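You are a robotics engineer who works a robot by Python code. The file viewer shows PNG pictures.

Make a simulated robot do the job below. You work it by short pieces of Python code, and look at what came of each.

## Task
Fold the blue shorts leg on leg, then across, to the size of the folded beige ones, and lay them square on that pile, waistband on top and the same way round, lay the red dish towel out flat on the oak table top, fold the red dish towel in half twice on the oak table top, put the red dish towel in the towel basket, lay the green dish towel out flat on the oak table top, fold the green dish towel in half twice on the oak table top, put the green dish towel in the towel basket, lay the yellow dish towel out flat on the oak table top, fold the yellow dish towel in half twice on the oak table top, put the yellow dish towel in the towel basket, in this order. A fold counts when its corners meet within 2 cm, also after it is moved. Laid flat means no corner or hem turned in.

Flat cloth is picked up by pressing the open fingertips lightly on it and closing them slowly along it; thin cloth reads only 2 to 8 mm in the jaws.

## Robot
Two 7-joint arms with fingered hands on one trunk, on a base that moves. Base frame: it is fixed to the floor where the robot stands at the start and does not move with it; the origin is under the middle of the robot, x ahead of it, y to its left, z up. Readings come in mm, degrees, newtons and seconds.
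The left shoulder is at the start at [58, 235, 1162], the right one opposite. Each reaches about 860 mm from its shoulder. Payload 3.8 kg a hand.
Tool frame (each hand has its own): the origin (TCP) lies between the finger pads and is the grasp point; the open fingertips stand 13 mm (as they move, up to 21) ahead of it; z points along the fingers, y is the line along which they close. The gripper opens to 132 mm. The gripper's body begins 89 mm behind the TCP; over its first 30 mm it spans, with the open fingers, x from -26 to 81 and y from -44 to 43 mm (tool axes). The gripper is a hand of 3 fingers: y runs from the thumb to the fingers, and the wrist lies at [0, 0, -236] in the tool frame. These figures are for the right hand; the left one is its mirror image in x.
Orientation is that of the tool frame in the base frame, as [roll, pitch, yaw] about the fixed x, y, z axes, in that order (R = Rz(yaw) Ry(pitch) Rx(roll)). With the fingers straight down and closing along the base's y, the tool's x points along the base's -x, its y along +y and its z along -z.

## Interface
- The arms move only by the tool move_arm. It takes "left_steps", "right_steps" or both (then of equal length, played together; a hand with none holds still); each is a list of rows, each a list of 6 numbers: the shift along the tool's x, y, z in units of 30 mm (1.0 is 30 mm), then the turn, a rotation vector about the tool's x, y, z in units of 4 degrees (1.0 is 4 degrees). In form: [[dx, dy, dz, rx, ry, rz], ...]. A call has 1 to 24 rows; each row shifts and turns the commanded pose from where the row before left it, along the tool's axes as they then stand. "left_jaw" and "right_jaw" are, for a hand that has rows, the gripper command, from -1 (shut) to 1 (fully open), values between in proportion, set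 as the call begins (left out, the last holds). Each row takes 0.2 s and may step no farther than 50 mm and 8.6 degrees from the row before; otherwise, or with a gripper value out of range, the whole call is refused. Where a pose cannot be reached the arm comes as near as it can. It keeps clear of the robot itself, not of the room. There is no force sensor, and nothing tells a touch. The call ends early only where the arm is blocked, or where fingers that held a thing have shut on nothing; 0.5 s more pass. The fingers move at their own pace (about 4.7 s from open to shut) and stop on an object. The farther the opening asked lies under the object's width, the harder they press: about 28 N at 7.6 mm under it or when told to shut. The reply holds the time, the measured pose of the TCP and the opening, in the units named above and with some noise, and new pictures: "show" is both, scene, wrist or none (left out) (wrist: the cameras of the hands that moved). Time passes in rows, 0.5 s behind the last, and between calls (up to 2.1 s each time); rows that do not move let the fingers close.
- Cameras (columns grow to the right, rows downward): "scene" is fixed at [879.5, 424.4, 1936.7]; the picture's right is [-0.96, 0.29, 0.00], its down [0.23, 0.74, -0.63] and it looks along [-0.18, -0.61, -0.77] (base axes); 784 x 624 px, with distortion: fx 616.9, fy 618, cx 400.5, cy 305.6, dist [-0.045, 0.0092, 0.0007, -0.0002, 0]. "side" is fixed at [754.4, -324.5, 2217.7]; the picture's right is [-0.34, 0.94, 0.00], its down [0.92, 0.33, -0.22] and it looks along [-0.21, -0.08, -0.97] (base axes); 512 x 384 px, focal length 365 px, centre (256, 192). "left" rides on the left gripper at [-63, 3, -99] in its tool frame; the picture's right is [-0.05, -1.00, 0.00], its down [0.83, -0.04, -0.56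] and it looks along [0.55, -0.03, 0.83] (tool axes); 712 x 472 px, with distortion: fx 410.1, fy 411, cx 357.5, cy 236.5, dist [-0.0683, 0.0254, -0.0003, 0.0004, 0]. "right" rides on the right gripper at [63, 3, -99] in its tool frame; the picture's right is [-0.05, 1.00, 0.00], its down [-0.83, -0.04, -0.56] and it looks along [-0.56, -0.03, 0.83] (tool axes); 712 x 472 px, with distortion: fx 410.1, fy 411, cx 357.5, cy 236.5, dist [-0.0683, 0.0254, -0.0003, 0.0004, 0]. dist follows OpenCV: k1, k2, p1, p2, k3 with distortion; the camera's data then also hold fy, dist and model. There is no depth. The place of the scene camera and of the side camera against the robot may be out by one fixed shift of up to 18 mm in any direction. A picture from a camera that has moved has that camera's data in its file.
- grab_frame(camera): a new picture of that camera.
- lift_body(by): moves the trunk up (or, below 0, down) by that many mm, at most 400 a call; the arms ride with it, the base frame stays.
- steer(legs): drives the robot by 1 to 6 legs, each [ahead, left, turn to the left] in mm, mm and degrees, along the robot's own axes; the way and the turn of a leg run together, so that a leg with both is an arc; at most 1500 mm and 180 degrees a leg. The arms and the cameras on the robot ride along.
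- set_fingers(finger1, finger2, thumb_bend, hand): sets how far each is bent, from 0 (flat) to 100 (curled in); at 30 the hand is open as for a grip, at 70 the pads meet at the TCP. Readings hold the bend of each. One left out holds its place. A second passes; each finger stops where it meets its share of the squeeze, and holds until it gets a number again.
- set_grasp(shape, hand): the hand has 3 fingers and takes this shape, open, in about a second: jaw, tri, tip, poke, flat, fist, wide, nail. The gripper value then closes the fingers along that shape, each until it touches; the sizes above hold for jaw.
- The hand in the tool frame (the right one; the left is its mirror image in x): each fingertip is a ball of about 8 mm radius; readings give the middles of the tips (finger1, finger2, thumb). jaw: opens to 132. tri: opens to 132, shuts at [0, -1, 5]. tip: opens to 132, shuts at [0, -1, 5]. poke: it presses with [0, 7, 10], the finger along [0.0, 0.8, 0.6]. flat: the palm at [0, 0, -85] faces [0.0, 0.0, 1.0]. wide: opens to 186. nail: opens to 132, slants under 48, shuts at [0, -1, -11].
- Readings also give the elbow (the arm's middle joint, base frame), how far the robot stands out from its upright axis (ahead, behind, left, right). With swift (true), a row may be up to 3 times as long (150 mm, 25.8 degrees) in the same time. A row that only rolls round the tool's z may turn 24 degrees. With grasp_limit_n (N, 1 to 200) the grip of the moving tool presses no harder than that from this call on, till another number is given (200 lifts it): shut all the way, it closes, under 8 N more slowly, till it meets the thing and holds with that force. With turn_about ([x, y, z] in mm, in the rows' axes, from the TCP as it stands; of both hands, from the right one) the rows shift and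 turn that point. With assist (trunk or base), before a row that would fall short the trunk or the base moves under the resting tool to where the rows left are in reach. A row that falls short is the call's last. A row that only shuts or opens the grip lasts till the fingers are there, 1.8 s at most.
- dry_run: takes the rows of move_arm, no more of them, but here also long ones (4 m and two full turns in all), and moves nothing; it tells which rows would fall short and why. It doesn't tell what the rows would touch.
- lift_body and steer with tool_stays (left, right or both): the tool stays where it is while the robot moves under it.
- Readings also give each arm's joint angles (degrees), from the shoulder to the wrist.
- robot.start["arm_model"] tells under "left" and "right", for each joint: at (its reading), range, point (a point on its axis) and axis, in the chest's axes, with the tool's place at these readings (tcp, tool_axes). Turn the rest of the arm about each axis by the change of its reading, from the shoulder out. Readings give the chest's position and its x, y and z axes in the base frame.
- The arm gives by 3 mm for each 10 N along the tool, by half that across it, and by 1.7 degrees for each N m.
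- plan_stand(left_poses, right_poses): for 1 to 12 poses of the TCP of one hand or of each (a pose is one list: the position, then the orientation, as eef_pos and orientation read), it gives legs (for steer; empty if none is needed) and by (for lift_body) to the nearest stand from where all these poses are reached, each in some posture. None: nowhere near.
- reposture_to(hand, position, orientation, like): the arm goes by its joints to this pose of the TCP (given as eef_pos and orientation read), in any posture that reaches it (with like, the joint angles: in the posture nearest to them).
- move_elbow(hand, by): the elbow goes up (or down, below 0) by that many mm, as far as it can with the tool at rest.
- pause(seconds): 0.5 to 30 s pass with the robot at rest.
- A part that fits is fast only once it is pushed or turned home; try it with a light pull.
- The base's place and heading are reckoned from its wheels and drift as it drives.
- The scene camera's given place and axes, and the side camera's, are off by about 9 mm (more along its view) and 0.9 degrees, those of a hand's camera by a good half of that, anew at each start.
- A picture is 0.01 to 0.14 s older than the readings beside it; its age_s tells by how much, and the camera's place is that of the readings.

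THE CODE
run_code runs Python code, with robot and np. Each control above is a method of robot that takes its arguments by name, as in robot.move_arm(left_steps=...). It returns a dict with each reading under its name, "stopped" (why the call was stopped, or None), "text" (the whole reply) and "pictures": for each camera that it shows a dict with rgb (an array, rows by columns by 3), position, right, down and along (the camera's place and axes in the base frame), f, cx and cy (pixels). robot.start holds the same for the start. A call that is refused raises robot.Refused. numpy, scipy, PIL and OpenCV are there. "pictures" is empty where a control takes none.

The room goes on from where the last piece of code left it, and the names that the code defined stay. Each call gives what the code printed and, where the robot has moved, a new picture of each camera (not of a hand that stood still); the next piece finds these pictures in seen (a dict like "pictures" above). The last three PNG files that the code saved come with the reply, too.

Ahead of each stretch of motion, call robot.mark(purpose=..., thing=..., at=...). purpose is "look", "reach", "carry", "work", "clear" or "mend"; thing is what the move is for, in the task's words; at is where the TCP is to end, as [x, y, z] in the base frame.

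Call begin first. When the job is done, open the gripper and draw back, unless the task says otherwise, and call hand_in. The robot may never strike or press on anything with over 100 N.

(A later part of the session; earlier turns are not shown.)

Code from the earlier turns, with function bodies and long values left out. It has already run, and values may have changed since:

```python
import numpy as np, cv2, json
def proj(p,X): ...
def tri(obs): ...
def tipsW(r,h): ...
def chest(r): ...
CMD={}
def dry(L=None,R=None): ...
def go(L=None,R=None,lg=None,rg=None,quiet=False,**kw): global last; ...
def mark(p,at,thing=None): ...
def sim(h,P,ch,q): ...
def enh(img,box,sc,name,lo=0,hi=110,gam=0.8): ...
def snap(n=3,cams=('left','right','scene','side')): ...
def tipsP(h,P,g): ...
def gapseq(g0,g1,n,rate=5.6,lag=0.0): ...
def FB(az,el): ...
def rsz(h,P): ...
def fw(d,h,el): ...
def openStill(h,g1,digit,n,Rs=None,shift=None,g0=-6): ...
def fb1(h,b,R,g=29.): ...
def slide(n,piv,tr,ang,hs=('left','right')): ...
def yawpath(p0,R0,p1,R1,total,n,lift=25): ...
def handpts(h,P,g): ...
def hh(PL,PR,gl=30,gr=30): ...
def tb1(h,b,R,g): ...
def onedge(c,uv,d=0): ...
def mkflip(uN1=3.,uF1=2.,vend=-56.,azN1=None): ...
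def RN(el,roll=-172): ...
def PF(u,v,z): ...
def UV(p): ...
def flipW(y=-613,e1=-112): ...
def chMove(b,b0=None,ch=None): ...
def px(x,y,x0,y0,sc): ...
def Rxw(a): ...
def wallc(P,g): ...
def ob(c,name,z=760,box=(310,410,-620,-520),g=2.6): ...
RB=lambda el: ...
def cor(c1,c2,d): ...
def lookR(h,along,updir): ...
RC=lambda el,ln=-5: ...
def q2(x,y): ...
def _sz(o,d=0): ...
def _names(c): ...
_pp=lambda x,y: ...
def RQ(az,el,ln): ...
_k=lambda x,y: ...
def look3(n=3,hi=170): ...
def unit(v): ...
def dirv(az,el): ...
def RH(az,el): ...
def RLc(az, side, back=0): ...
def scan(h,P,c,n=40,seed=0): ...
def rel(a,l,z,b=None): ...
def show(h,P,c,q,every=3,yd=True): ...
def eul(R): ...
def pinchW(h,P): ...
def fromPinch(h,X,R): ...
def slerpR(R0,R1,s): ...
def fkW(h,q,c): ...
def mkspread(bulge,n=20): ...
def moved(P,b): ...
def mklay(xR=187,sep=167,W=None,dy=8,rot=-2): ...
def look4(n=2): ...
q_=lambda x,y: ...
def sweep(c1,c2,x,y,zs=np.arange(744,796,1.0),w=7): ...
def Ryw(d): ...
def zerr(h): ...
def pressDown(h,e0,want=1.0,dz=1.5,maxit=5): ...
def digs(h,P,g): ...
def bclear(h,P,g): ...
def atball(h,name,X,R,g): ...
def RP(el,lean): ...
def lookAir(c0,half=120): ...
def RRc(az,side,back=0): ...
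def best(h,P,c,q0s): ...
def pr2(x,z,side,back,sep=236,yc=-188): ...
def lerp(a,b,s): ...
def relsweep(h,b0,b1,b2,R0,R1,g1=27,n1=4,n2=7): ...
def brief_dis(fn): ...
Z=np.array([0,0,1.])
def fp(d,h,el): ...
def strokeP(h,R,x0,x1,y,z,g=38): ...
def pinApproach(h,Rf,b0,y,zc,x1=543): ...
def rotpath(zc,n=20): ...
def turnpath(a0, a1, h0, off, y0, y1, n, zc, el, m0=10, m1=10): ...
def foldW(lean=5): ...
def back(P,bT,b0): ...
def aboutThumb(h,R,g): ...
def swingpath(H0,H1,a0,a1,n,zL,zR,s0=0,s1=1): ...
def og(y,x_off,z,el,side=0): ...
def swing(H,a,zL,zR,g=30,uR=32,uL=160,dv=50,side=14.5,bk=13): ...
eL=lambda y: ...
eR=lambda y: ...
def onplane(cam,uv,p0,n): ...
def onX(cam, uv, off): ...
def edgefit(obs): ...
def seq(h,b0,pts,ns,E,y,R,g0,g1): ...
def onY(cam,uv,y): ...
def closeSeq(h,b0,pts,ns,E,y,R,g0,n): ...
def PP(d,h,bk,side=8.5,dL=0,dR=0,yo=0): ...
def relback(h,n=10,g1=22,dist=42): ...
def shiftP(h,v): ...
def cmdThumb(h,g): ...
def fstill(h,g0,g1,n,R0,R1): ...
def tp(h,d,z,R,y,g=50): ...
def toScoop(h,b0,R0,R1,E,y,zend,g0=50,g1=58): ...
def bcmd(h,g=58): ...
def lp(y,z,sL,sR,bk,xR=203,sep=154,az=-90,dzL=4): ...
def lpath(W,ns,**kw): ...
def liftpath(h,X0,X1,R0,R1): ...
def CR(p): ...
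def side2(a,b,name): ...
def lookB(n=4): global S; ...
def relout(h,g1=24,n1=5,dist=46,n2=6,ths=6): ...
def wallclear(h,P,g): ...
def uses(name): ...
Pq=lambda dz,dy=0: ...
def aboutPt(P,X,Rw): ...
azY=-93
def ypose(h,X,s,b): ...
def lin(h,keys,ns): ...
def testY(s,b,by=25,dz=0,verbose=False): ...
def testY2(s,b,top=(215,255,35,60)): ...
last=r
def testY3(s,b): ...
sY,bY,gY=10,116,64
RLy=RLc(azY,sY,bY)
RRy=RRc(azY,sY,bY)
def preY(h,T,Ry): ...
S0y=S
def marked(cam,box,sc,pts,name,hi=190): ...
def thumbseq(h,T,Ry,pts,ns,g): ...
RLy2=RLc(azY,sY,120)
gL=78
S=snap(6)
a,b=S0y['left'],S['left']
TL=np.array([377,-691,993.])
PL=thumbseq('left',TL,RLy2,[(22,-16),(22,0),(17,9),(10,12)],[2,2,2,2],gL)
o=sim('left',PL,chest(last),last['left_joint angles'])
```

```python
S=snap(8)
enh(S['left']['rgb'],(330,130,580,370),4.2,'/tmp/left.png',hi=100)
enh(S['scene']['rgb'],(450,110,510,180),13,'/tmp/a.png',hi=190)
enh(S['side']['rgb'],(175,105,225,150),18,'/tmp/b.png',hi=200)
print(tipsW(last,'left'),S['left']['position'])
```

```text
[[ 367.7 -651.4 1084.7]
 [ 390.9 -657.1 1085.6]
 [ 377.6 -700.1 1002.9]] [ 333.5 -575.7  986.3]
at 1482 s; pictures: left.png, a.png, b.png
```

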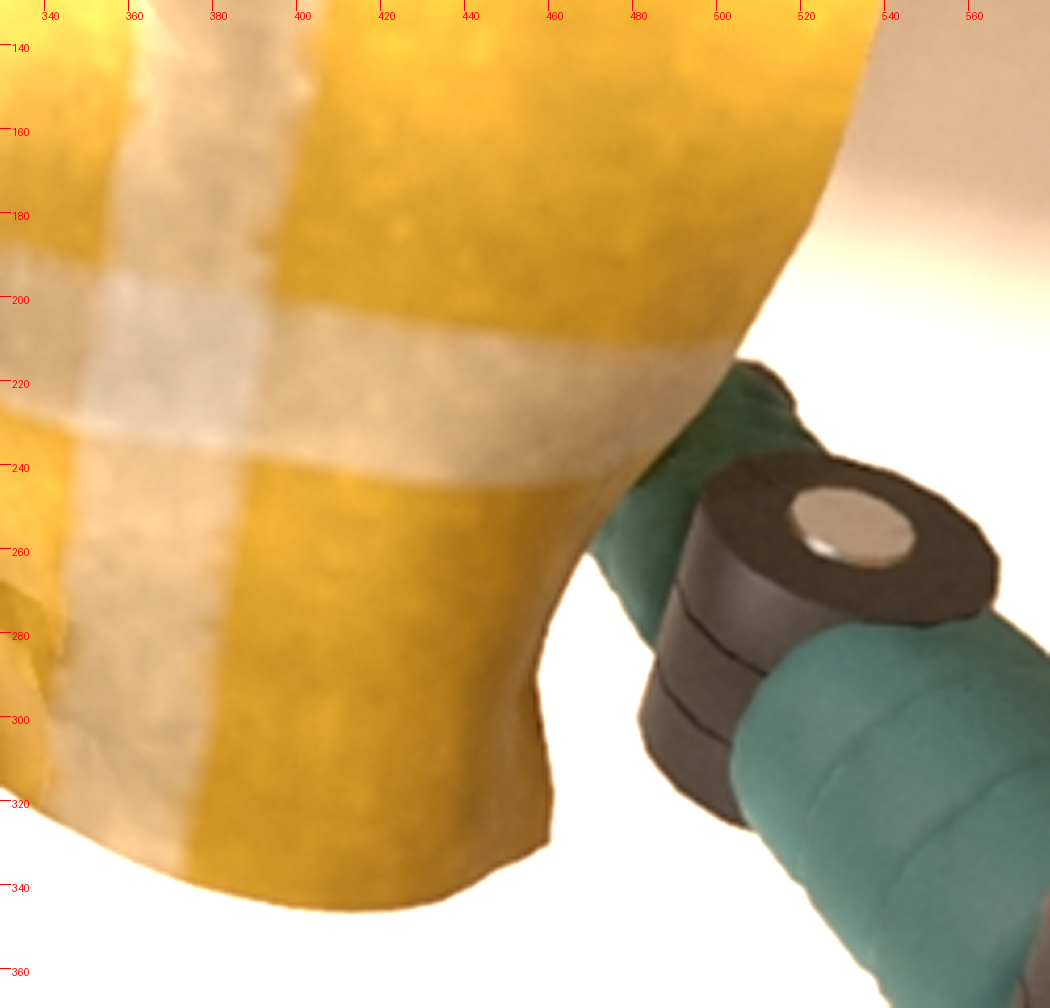

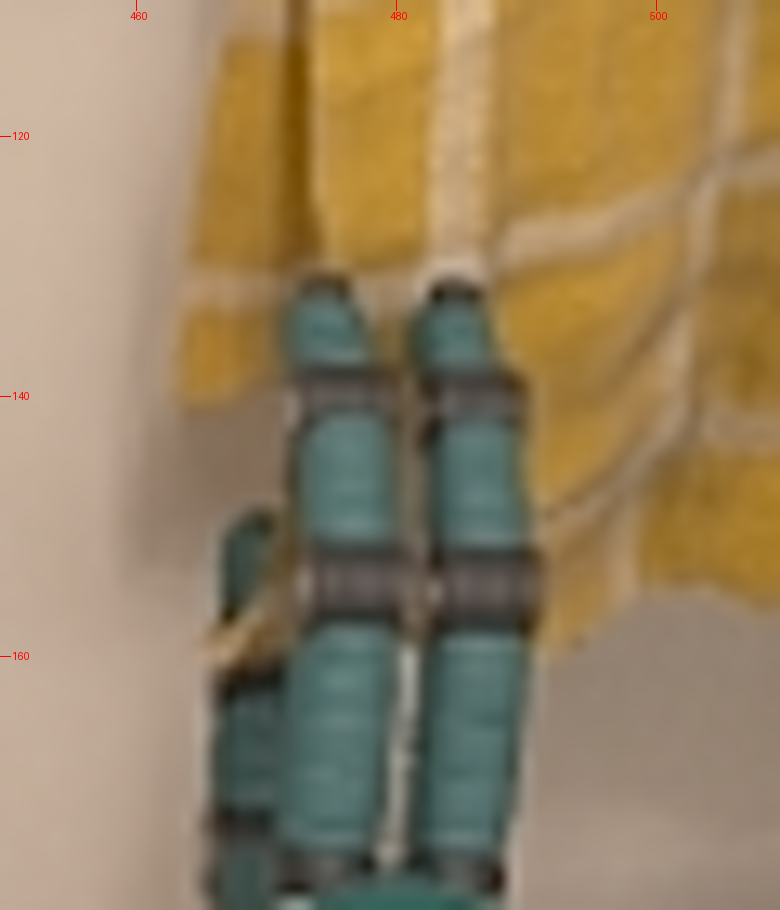

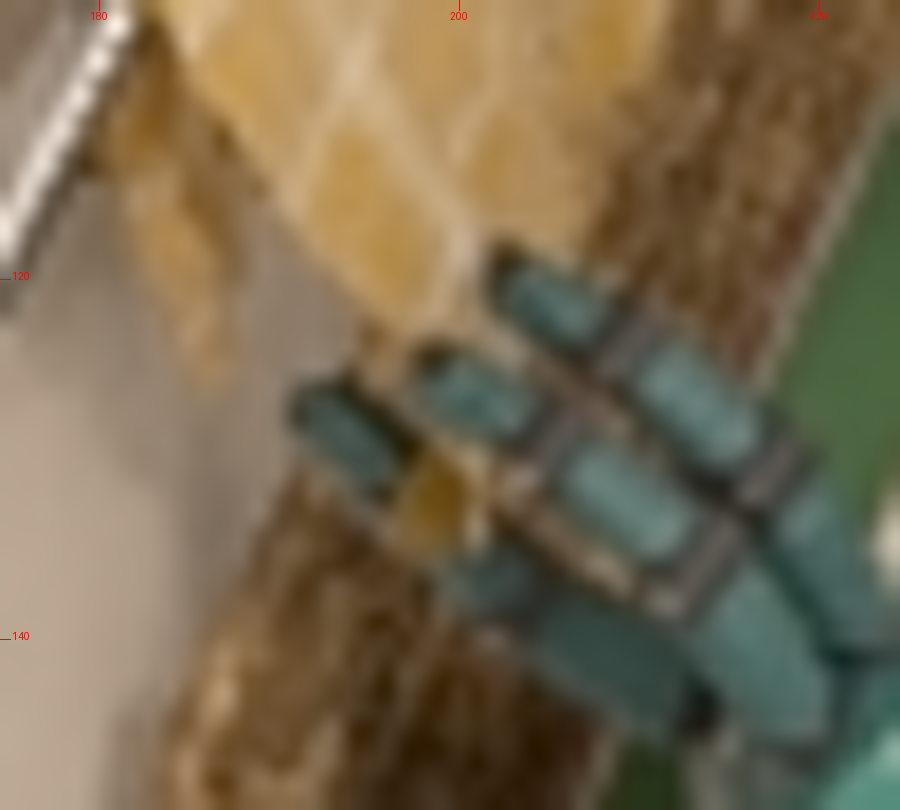

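```python
bl=bcmd('left',gL); br=bcmd('right',gY); N=7
PL=[tb1('left',bl+np.array([1.5,60*i/N,4*(i/N)**2]),slerpR(RLy2,RLy,i/N),gL) for i in range(1,N+1)]
PR=[tb1('right',br+np.array([2,58*i/N,17*(i/N)**1.5]),RRy,gY) for i in range(1,N+1)]
mark('reach',list(PR[-1][0]))
go(PL,PR)
print(tipsW(last,'left'),tipsW(last,'right'))
```

```text
t 1483.5 stopped None base [203.7, 25.2, -88.3] chest [205.4, 10.6, 1146.4] trunk [-442.0, 40.0]
  left [380.9, -615.6, 1048.0] [64.4, -4.4, -12.0] gap 76.8 q [ 44.  43. -36. 102. -76. -35. 112.] el [ 629. -183.  932.]
  right [140.0, -619.4, 1038.3] [64.5, 4.2, 6.0] gap 63.2 q [ 75.  44. -79.  99. -55. -78. 110.] el [-158. -312. 1029.]
  err left [ 0.3  0.7 -1. ] [ 0. -0.  0.] gap 76.8 tipz [1091.3 1092.  1006.4]
  err right [-0.3 -0.1 -0.4] [ 0.2 -0.1 -0. ] gap 63.2 tipz [1075.5 1076.8 1003. ]
[[ 369.  -597.  1091.3]
 [ 392.2 -602.7 1092. ]
 [ 379.3 -640.  1006.4]] [[ 153.8 -605.2 1075.5]
 [ 128.8 -607.8 1076.8]
 [ 140.  -641.3 1003. ]]
at 1484 s; pictures: scene, right, left, side
```

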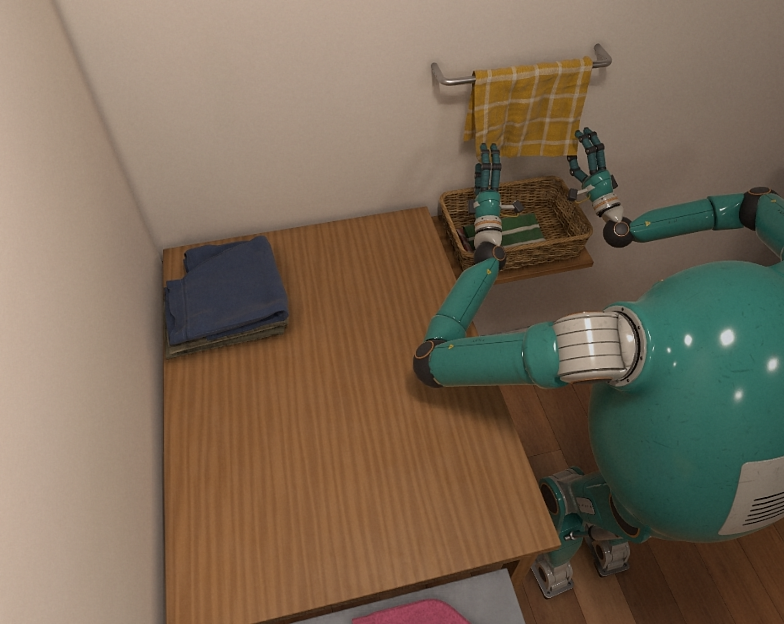

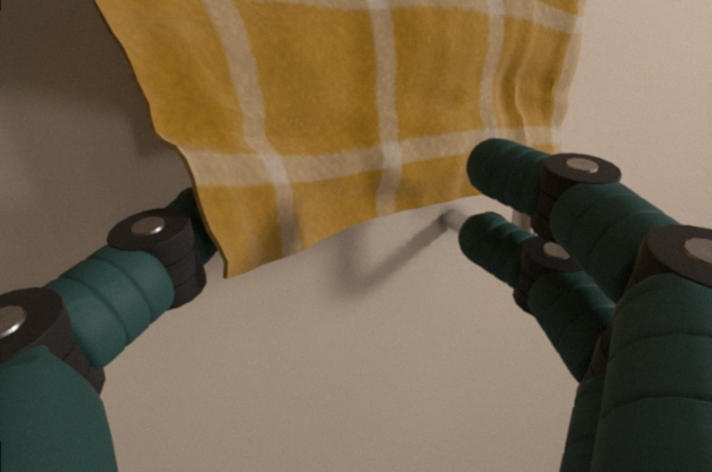

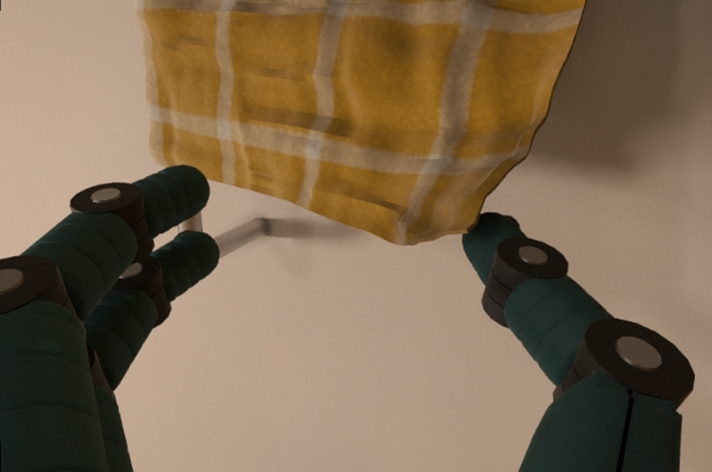

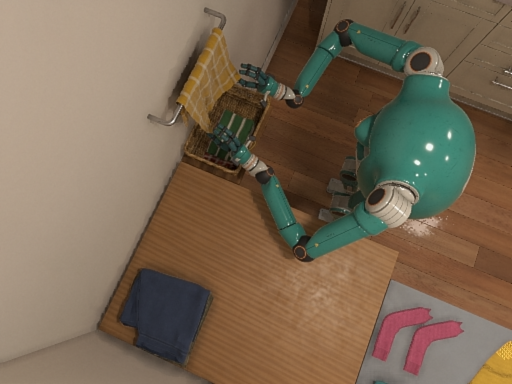

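```python
S=snap(8)
enh(S['left']['rgb'],(360,100,580,300),4.6,'/tmp/left.png',hi=120)
enh(S['right']['rgb'],(120,110,340,310),4.6,'/tmp/right.png',hi=120)
enh(S['side']['rgb'],(170,50,270,160),9,'/tmp/b.png',hi=200)
print(S['left']['position'],S['right']['position'],proj(S['right'],tipsW(last,'right')[2]),proj(S['left'],tipsW(last,'left')[2]))
```

```text
[ 335.1 -514.6  998.2] [ 186.3 -523.7  998.1] [205.7 214.9] [493.6 245.4]
at 1484 s; pictures: left.png, right.png, b.png
```

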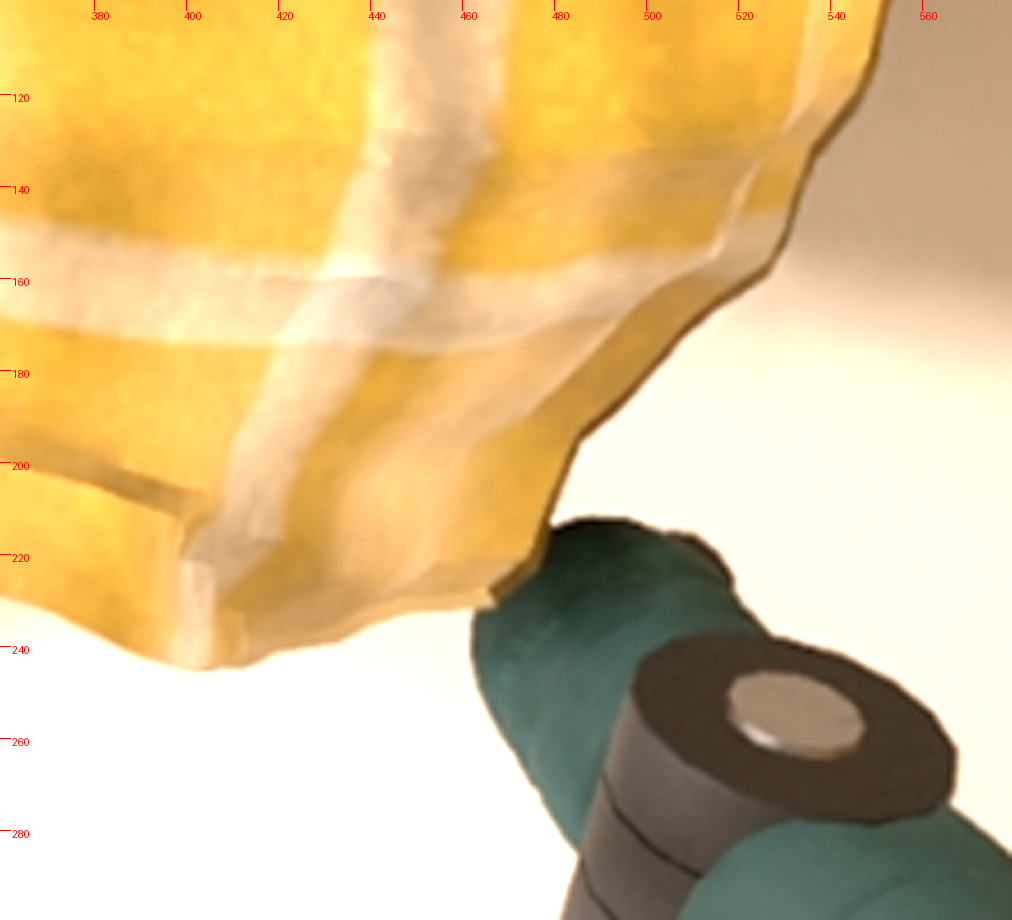

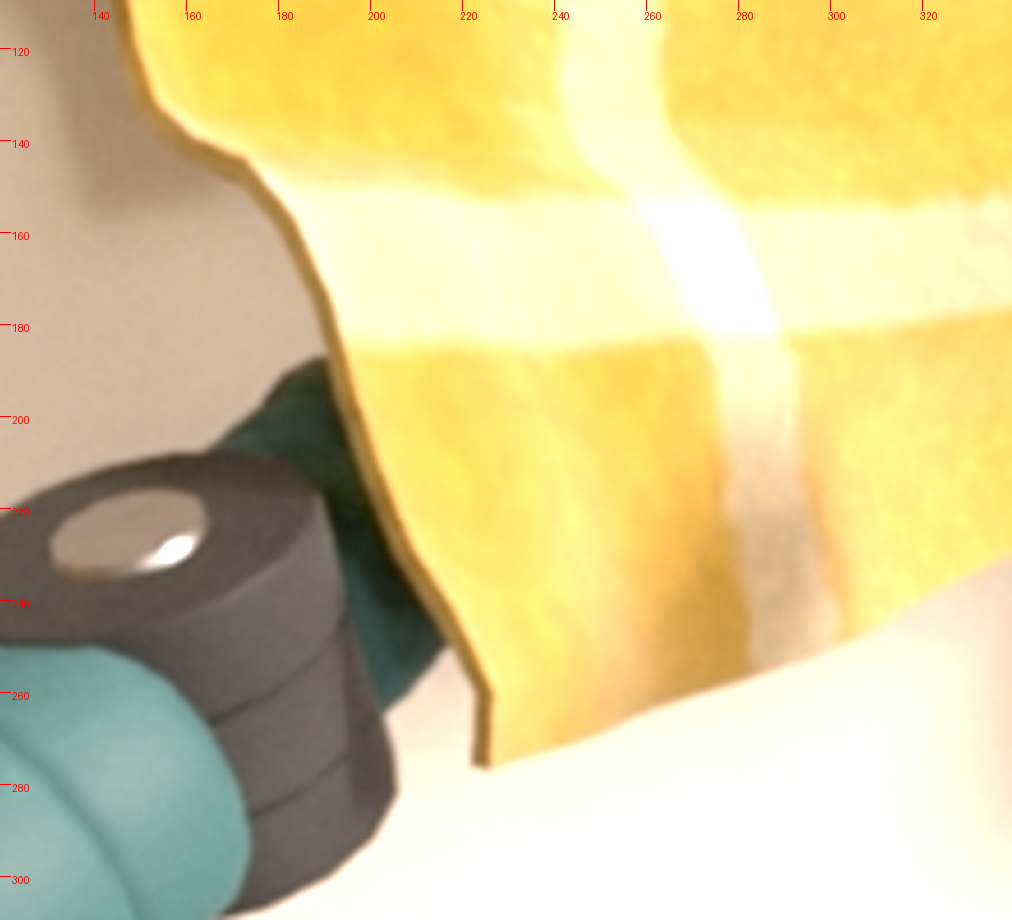

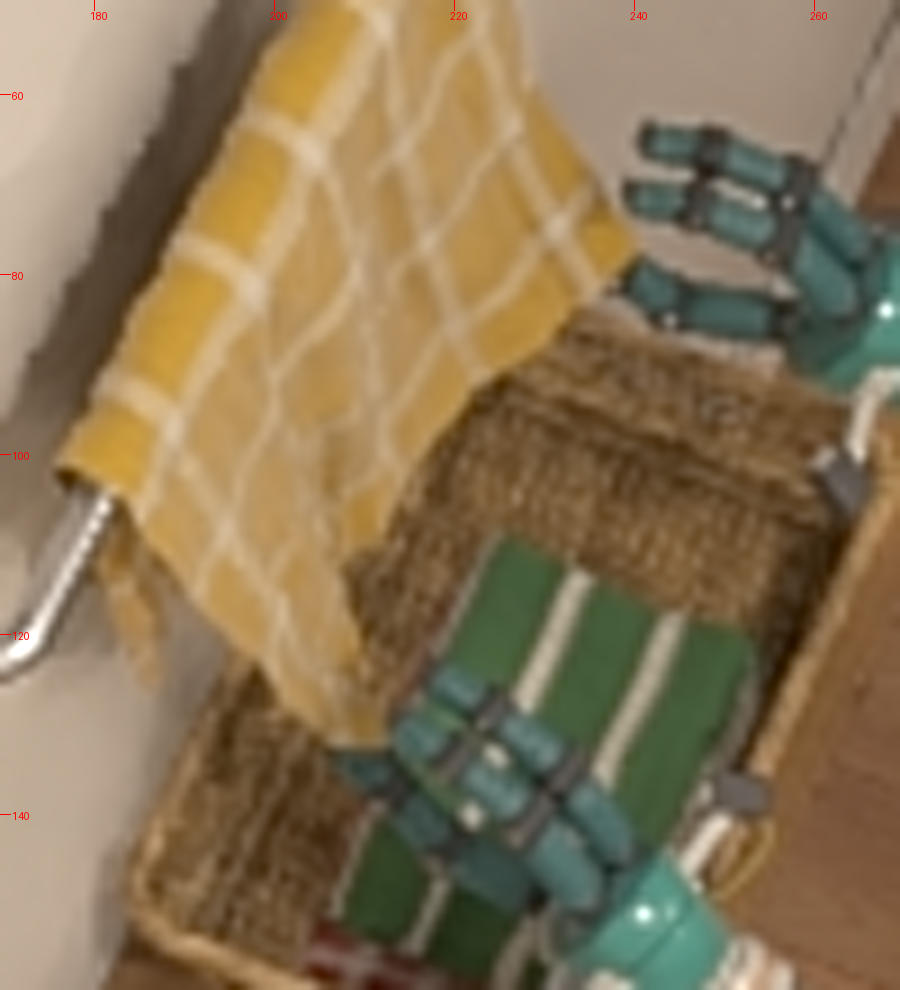

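```python
br=bcmd('right',gY); N=14
gs=gapseq(gY,-6,N)
PR=[tb1('right',br+np.array([0,-5,0])*min(1,(i+1)/8),RRy,max(g,0)) for i,g in enumerate(gs)]
RLy3=RLc(azY,sY,121); gL0=gL; gL=90
bl=bcmd('left',gL0); keys=[bl,np.array([383,-650,985.]),np.array([380,-668,972.]),np.array([377,-700,972.])]; PL=[];k=0
for a,b,n in zip(keys[:-1],keys[1:],[5,4,5]):
    for i in range(1,n+1):
        k+=1; PL.append(tb1('left',a+(b-a)*i/n,slerpR(RLy,RLy3,k/N),min(gL,gL0+5.6*k)))
o=sim('left',PL,chest(last),last['left_joint angles']); print([np.round(x[3]) for x in o[::3]],np.round(o[-1][1]))
o=sim('right',PR,chest(last),last['right_joint angles']); print(np.round(o[-1][3]))
if dry(PL,PR):
    mark('reach',list(PR[-1][0]))
    go(PL,PR,lg=gL,rg=-8)
t=np.array(last['right_fingertips']); print(t, t[:2,1].mean()-t[2,1])
```

```text
[array([ 434., -410.,  943.]), array([ 436., -416.,  928.]), array([ 436., -428.,  912.]), array([ 433., -444.,  902.]), array([ 432., -465.,  897.])] [ 53.  38. -43.  79. -99. -42. 138.]
[ 110. -427.  908.]
every row is in reach
t 1487.0 stopped None base [203.7, 25.2, -88.3] chest [205.3, 10.7, 1146.4] trunk [-442.0, 40.0]
  left [378.8, -668.1, 1015.7] [59.3, -5.2, -11.7] gap 86.6 q [ 53.  38. -43.  79. -99. -42. 138.] el [ 593. -224.  939.]
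  right [139.4, -638.0, 1008.8] [64.5, 4.2, 6.0] gap 0.0 q [ 73.  40. -80.  90. -58. -76. 115.] el [-144. -311. 1014.]
  err left [-0.6  0.7  0.3] [-0.1 -0.1 -0.1] gap 86.6 tipz [1061.2 1063.9  971.9]
  err right [-0.1  0.3 -0.7] [ 0.2 -0.1 -0. ] gap 0.0 tipz [1015.5 1017.6 1005.1]
[[ 11.8   5.3   6.4]
 [-11.8   5.6   6.8]
 [ -0.2  -6.8   5.7]] 12.25
at 1487 s; pictures: scene, right, left, side
```

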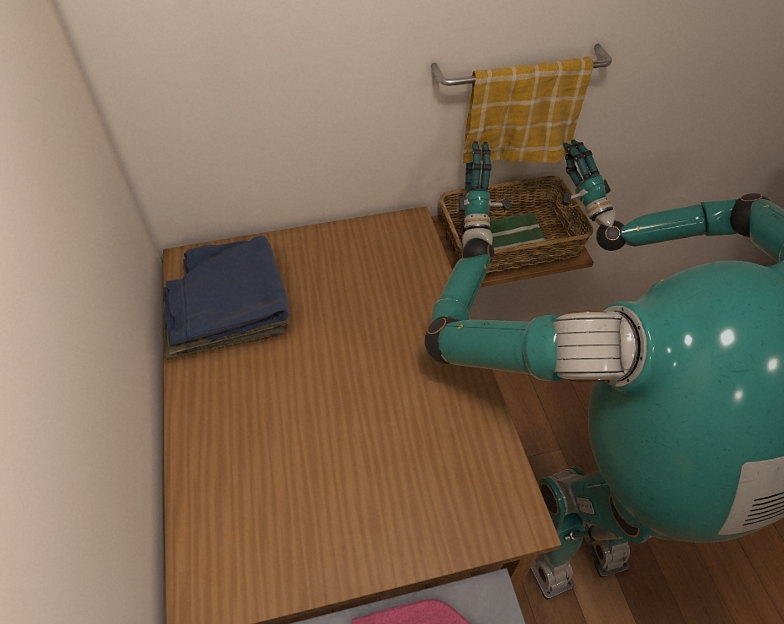

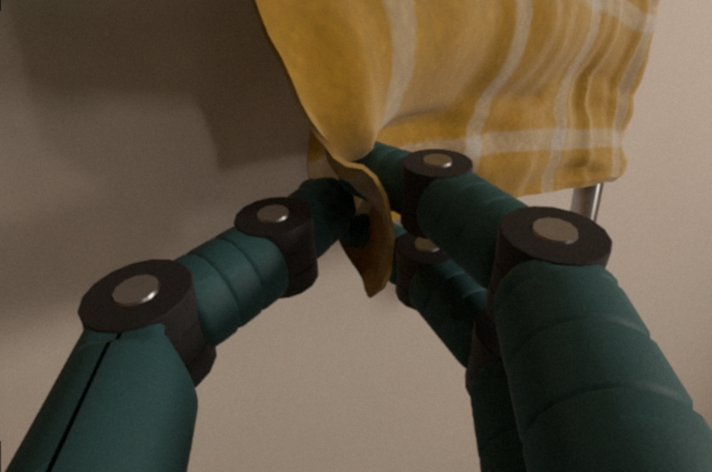

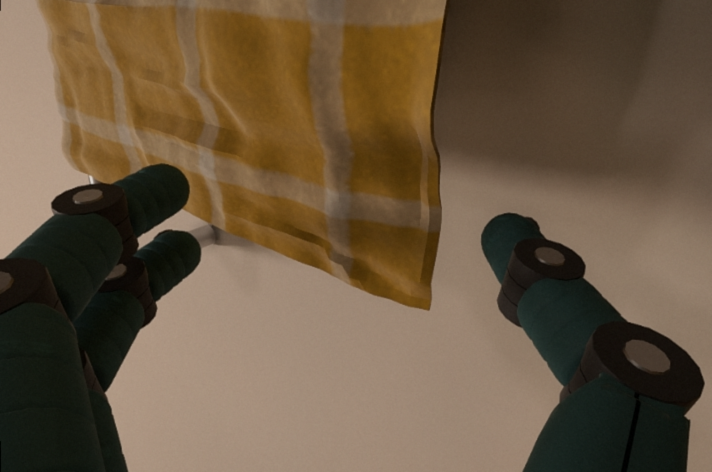

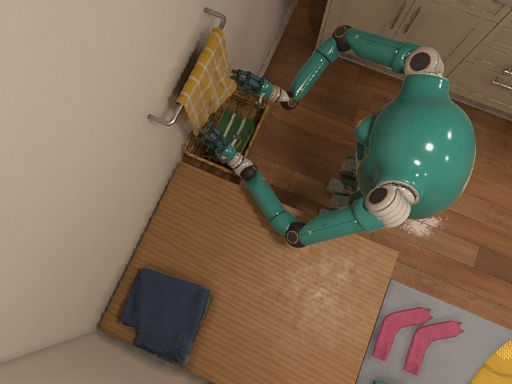

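```python
S=snap(8)
enh(S['right']['rgb'],(260,90,440,320),4.5,'/tmp/right.png',hi=110)
enh(S['side']['rgb'],(170,50,270,160),9,'/tmp/b.png',hi=200)
print('corner',tri([(S['left'],(430,309)),(S0y['left'],(437,256))]))
for y in (-680,-686,-692): print(y,np.round(onY(S['left'],(430,309),y)),np.round(onY(S['left'],(440,231),y)),np.round(onY(S['left'],(337,203),y)))
```

```text
corner (array([ 390.4, -670.7,  986.9]), [2.085422596167012, 2.085422596167072])
-680 [ 397. -680.  988.] [ 371. -680.  989.] [ 371. -680. 1024.]
-686 [ 400. -686.  989.] [ 374. -686.  990.] [ 373. -686. 1027.]
-692 [ 404. -692.  991.] [ 376. -692.  992.] [ 375. -692. 1031.]
at 1488 s; pictures: right.png, b.png
```

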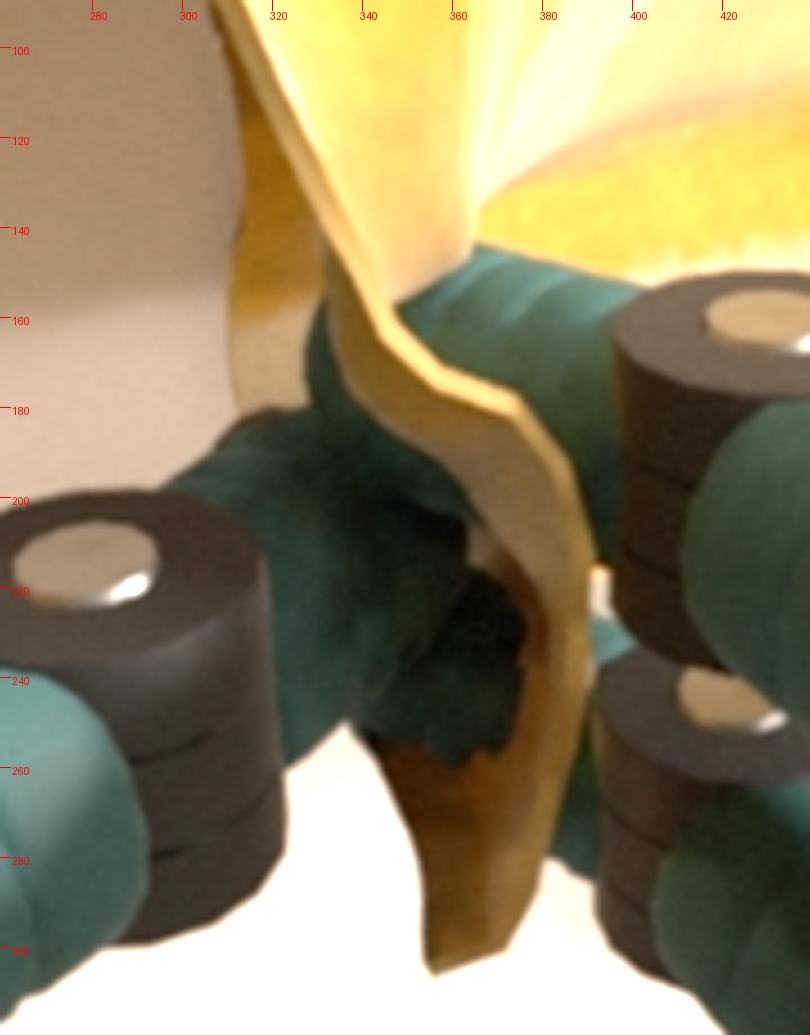

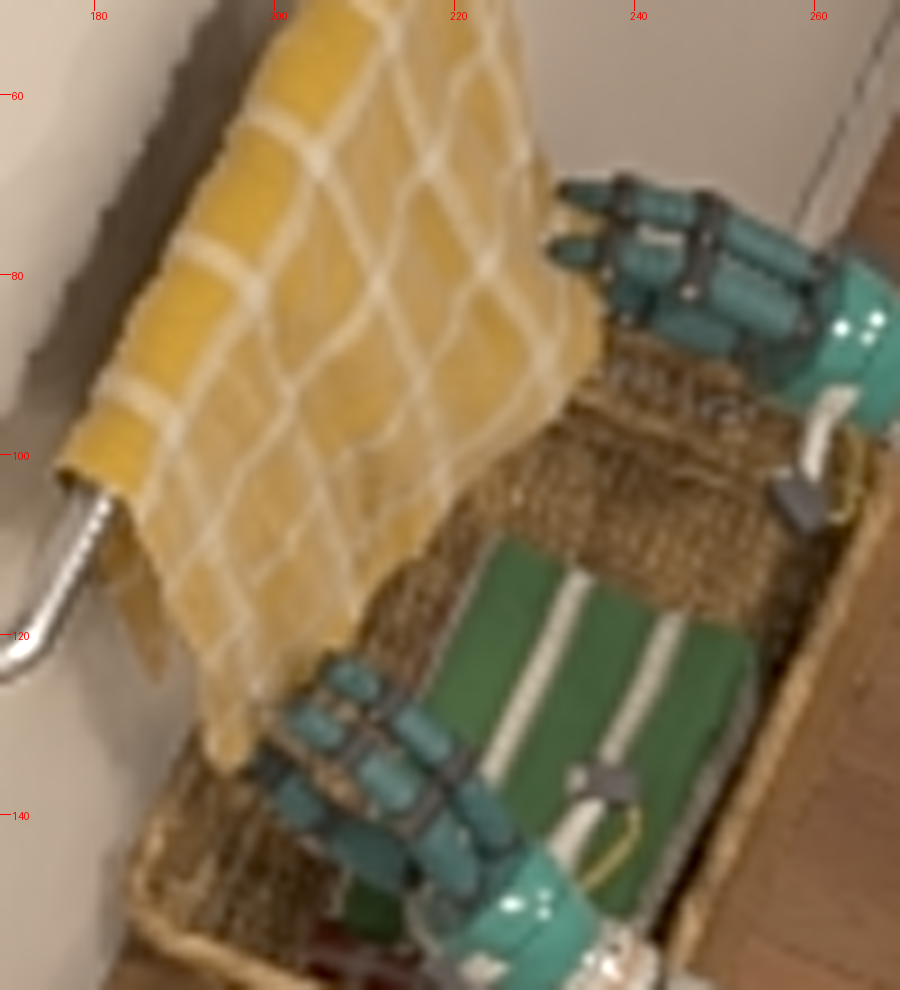

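```python
TL=np.array([378,-687,990.])
PL=thumbseq('left',TL,RLy3,[(30,-15),(32,0),(30,13)],[2,2,2],gL)
o=sim('left',PL,chest(last),last['left_joint angles']); print([np.round(x[3]) for x in o[:3]], np.round(tipsP('left',PL[-1],gL)))
mark('reach',list(PL[-1][0]))
go(PL,None)
```

```text
[array([ 431., -480.,  897.]), array([ 432., -488.,  899.]), array([ 432., -490.,  906.])] [[ 369. -660. 1093.]
 [ 393. -665. 1095.]
 [ 378. -717. 1003.]]
t 1489.3 stopped None base [203.7, 25.2, -88.3] chest [205.3, 10.8, 1146.4] trunk [-442.0, 40.0]
  left [380.4, -684.7, 1045.4] [59.4, -5.1, -11.7] gap 86.6 q [ 56.  38. -41.  79. -96. -38. 136.] el [ 591. -236.  951.]
  right [139.4, -638.0, 1008.8] [64.5, 4.2, 6.0] gap 0.0 q [ 73.  40. -80.  90. -58. -76. 115.] el [-144. -311. 1014.]
  err left [-0.   1.1 -1. ] [ 0.   0.  -0.1] gap 86.6 tipz [1091.  1093.7 1001.5]
at 1489 s; pictures: scene, left, side
```

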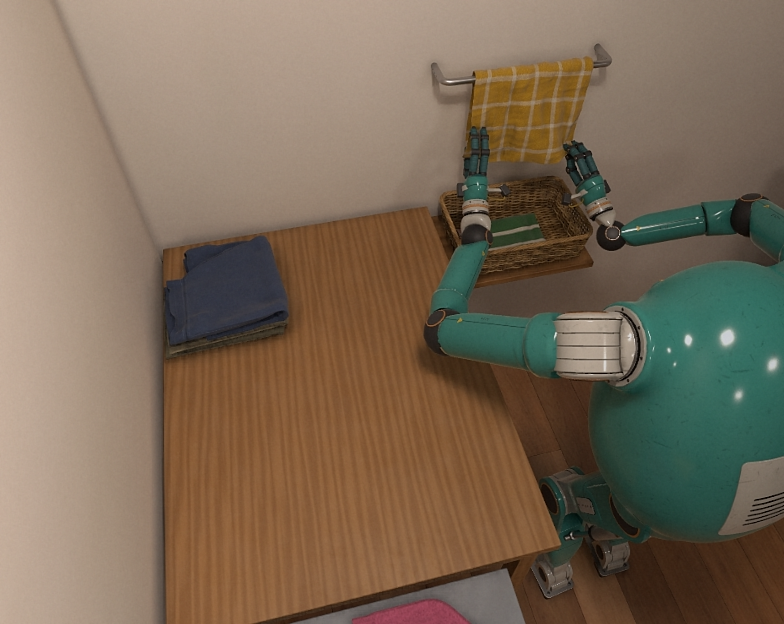

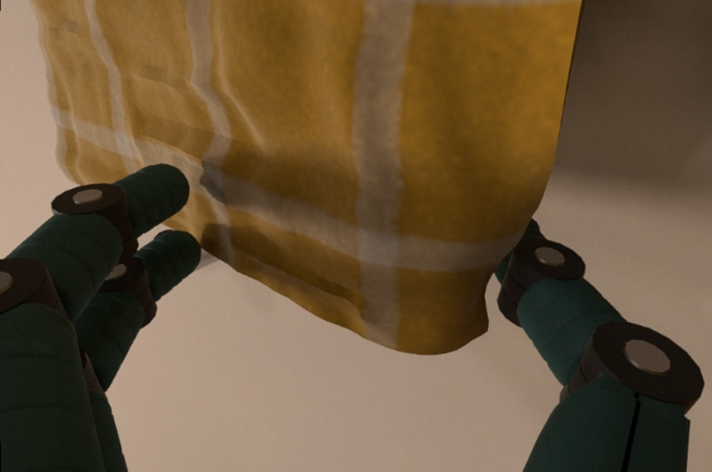

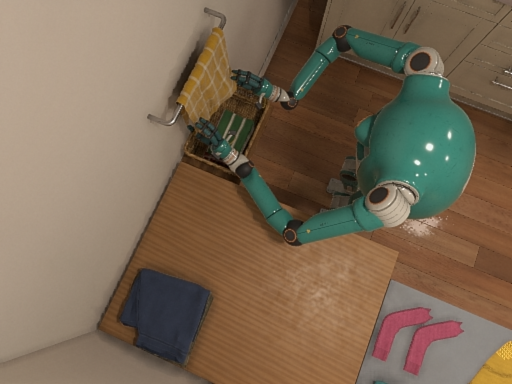

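```python
gL0=gL; gL=108
bl=bcmd('left',gL0); keys=[bl,np.array([378,-714,985.]),np.array([378,-718,972.]),np.array([378,-734,972.]),np.array([378,-735,990.]),np.array([378,-733,1006.])]; PL=[];k=0
for a,b,n in zip(keys[:-1],keys[1:],[2,2,2,2,2]):
    for i in range(1,n+1):
        k+=1; PL.append(tb1('left',a+(b-a)*i/n,RLy3,min(gL,gL0+5.6*k)))
o=sim('left',PL,chest(last),last['left_joint angles']); print([np.round(x[3]) for x in o[3:8]],np.round(o[5][1]),np.round(tipsP('left',PL[-1],gL)))
if dry(PL,None):
    mark('mend',list(PL[-1][0]))
    go(PL,None,lg=gL)
```

```text
[array([ 432., -485.,  903.]), array([ 432., -493.,  903.]), array([ 432., -501.,  903.]), array([ 432., -502.,  912.]), array([ 432., -502.,  921.])] [  58.   36.  -44.   72. -101.  -41.  143.] [[ 370. -667. 1111.]
 [ 393. -672. 1114.]
 [ 378. -733. 1006.]]
every row is in reach
t 1492.1 stopped None base [203.7, 25.2, -88.3] chest [205.4, 10.7, 1146.4] trunk [-442.0, 40.0]
  left [380.1, -696.1, 1057.4] [59.4, -5.1, -11.7] gap 106.5 q [ 58.  38. -41.  77. -96. -37. 137.] el [ 587. -245.  958.]
  right [139.4, -638.0, 1008.7] [64.5, 4.2, 6.0] gap 0.0 q [ 73.  40. -80.  90. -58. -76. 115.] el [-144. -311. 1014.]
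  err left [-0.6  1.   0.3] [ 0.   0.  -0.1] gap 106.5 tipz [1112.3 1113.7 1004.6]
at 1492 s; pictures: scene, left, side
```

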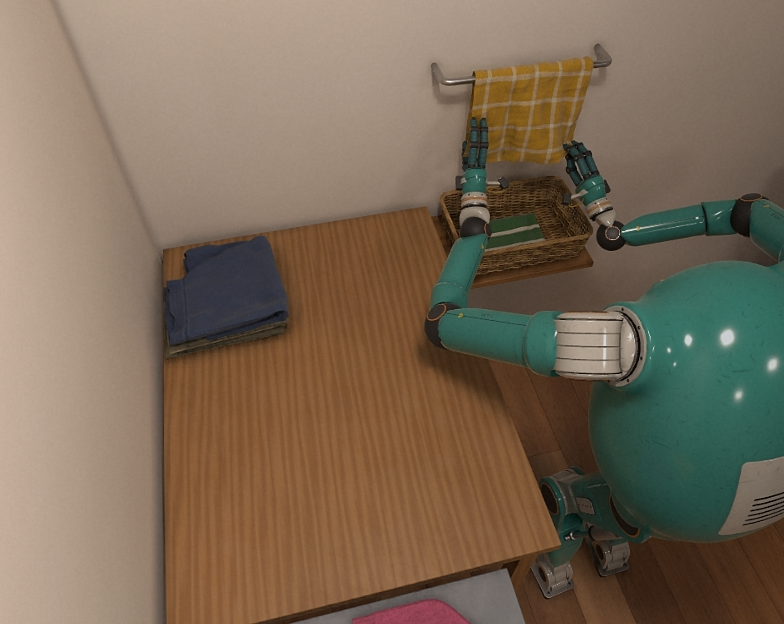

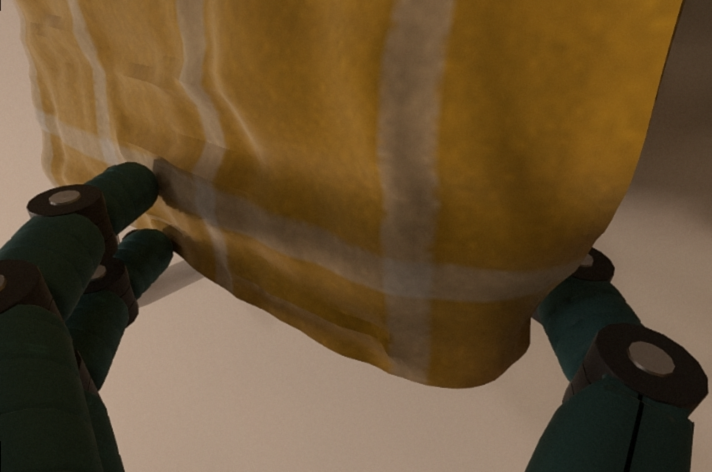

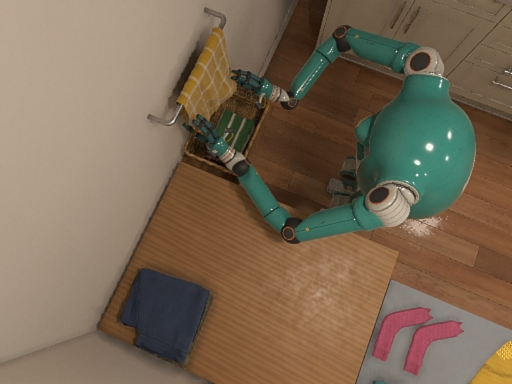

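```python
bl=bcmd('left',gL); N=22
gs=gapseq(gL,-6,N)
def kb(t): return bl+np.array([0,38*min(1,t/0.6),2*min(1,t/0.5)+4*max(0,(t-0.5)/0.5)])
PL=[tb1('left',kb((i+1)/N),slerpR(RLy3,RLy,(i+1)/N),max(g,0)) for i,g in enumerate(gs)]
o=sim('left',PL,chest(last),last['left_joint angles']); print([np.round(x[3]) for x in o[::4]],np.round(o[-1][1]))
if dry(PL,None):
    mark('reach',list(PL[-1][0]))
    go(PL,None,lg=-8)
t=np.array(last['left_fingertips']); print(t, t[:2,1].mean()-t[2,1])
```

```text
[array([ 432., -498.,  936.]), array([ 432., -492.,  930.]), array([ 432., -484.,  925.]), array([ 432., -477.,  920.]), array([ 431., -480.,  915.]), array([ 431., -481.,  914.])] [ 54.  37. -40.  79. -92. -35. 133.]
every row is in reach
t 1497.4 stopped None base [203.7, 25.2, -88.3] chest [205.4, 10.8, 1146.4] trunk [-442.0, 40.0]
  left [379.0, -686.9, 1016.4] [64.6, -4.5, -12.1] gap 0.0 q [ 54.  37. -40.  80. -92. -35. 133.] el [ 591. -228.  942.]
  right [139.4, -638.0, 1008.8] [64.5, 4.2, 6.0] gap 0.0 q [ 73.  40. -80.  90. -58. -76. 115.] el [-144. -311. 1014.]
  err left [-0.2  0.5 -0.6] [ 0.2 -0.2 -0.1] gap 0.0 tipz [1019.9 1022.4 1010.1]
[[-12.    2.1   5.9]
 [ 12.3   2.5   6.4]
 [  0.2  -9.2   4.6]] 11.5
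at 1497 s; pictures: scene, left, side
```

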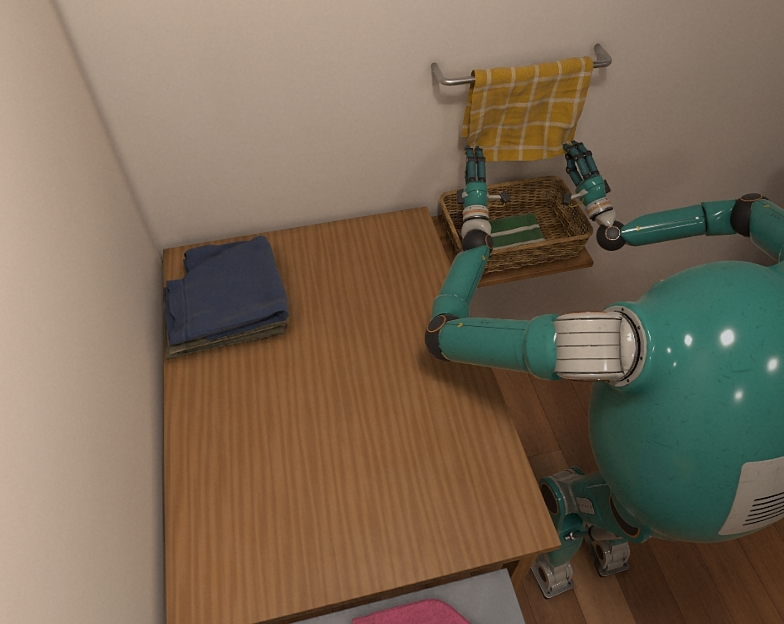

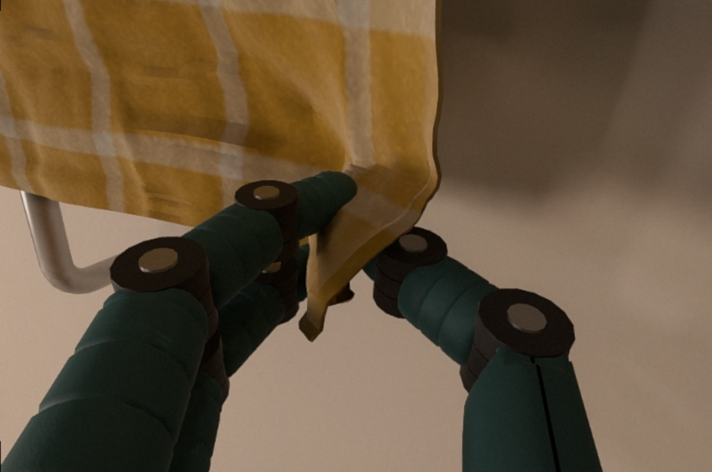

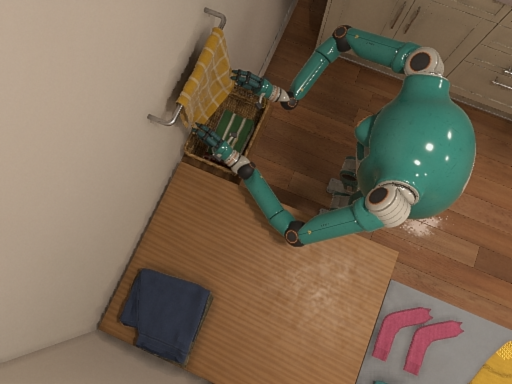

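```python
XL0=pinchW('left',CMD['left']); XR0=pinchW('right',CMD['right']); print(XL0,XR0,np.linalg.norm(XL0-XR0))
def ykey(cx,y,z,s,b,sep=246,az=-92,dz=5):
    u=np.array([-np.sin(np.radians(az)),np.cos(np.radians(az)),0]); c_=np.array([cx,y,z])
    return (c_+u*sep/2+Z*dz/2,s,b),(c_-u*sep/2-Z*dz/2,s,b)
ks=[((XL0,10,116),(XR0,10,116)),ykey(259,-618,1048,10,108,sep=243,az=-95),ykey(258,-560,1145,17,88,az=-93),ykey(257,-505,1228,25,68),ykey(256,-462,1268,30,54)]
ns=[4,5,5,4]
PL=lin('left',[k[0] for k in ks],ns); PR=lin('right',[k[1] for k in ks],ns)
print(rsz('left',PL)); print([round(float(np.linalg.norm(pinchW('left',a)-pinchW('right',b)))) for a,b in zip(PL,PR)])
qL=show('left',PL,chest(last),last['left_joint angles'],4); qR=show('right',PR,chest(last),last['right_joint angles'],4)
if dry(PL,PR):
    mark('carry',list(PR[-1][0]))
    go(PL,PR)
for h in ('left','right'):
    t=np.array(last[h+'_fingertips']); print(h, round(t[:2,1].mean()-t[2,1],1))
```

```text
[ 378.1 -692.4 1017.8] [ 140.3 -643.5 1012. ] 242.885152973305
([18, 18, 18, 18, 23, 23, 23, 23, 23, 20, 20, 20, 20, 20, 15, 15, 15, 15], [2.0, 2.0, 2.0, 2.0, 4.2, 4.2, 4.2, 4.2, 4.2, 4.3, 4.3, 4.3, 4.3, 4.3, 3.7, 3.7, 3.7, 3.7])
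[243, 243, 243, 243, 244, 244, 245, 245, 246, 246, 246, 246, 246, 246, 246, 246, 246, 246]
l 3 0.1 [ 46.  46. -36. 106. -54. -35.  96.] el [ 640. -190.  948.] tcp [ 381. -623. 1050.] 22 (321, 548, 329)
l 7 0.1 [ 61.  70. -40. 127.  -3. -46.  80.] el [ 712. -197. 1084.] tcp [ 382. -574. 1129.] 71 (314, 546, 385)
l 11 0.2 [ 82.  88. -43. 131.  46. -44.  68.] el [ 732. -166. 1201.] tcp [ 382. -528. 1200.] 117 (342, 578, 416)
l 15 0.1 [ 96.  92. -42. 123.  89. -52.  47.] el [ 729. -150. 1244.] tcp [ 382. -485. 1254.] 166 (383, 593, 430)
l 17 0.2 [101.  91. -40. 118. 101. -60.  43.] el [ 725. -154. 1252.] tcp [ 382. -464. 1274.] 192 (402, 588, 433)
r 3 0.1 [ 74.  47. -76. 109. -45. -78. 102.] el [-175. -307. 1038.] tcp [ 137. -602. 1044.] 43 (333, 389, 338)
r 7 0.0 [ 84.  59. -67. 131.  -9. -78.  90.] el [-215. -304. 1118.] tcp [ 134. -559. 1123.] 86 (319, 390, 387)
r 11 0.0 [ 97.  69. -54. 136.  33. -75.  84.] el [-239. -283. 1201.] tcp [ 133. -517. 1194.] 128 (340, 409, 415)
r 15 0.2 [107.  75. -45. 130.  68. -73.  77.] el [-249. -259. 1251.] tcp [ 131. -475. 1248.] 175 (378, 432, 427)
r 17 0.1 [110.  76. -42. 126.  81. -75.  74.] el [-249. -253. 1264.] tcp [ 130. -453. 1268.] 200 (397, 439, 430)
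every row is in reach
t 1502.2 stopped None base [203.7, 25.2, -88.3] chest [205.4, 10.6, 1146.1] trunk [-442.0, 40.0]
  left [381.6, -463.6, 1274.6] [122.2, 17.2, -28.0] gap 0.0 q [100.  91. -38. 118. 101. -61.  43.] el [ 724. -157. 1250.]
  right [129.9, -453.6, 1268.8] [122.3, -17.2, 22.0] gap 0.0 q [111.  76. -43. 126.  82. -74.  73.] el [-250. -252. 1266.]
  err left [0.  0.2 0.3] [0.1 0.1 0. ] gap 0.0 tipz [1276.4 1269.8 1266.3]
  err right [-0.5 -0.1  0.3] [ 0.1 -0.1 -0. ] gap 0.0 tipz [1272.4 1264.7 1263.7]
left 8.8
right 6.4
at 1502 s; pictures: scene, right, left, side
```

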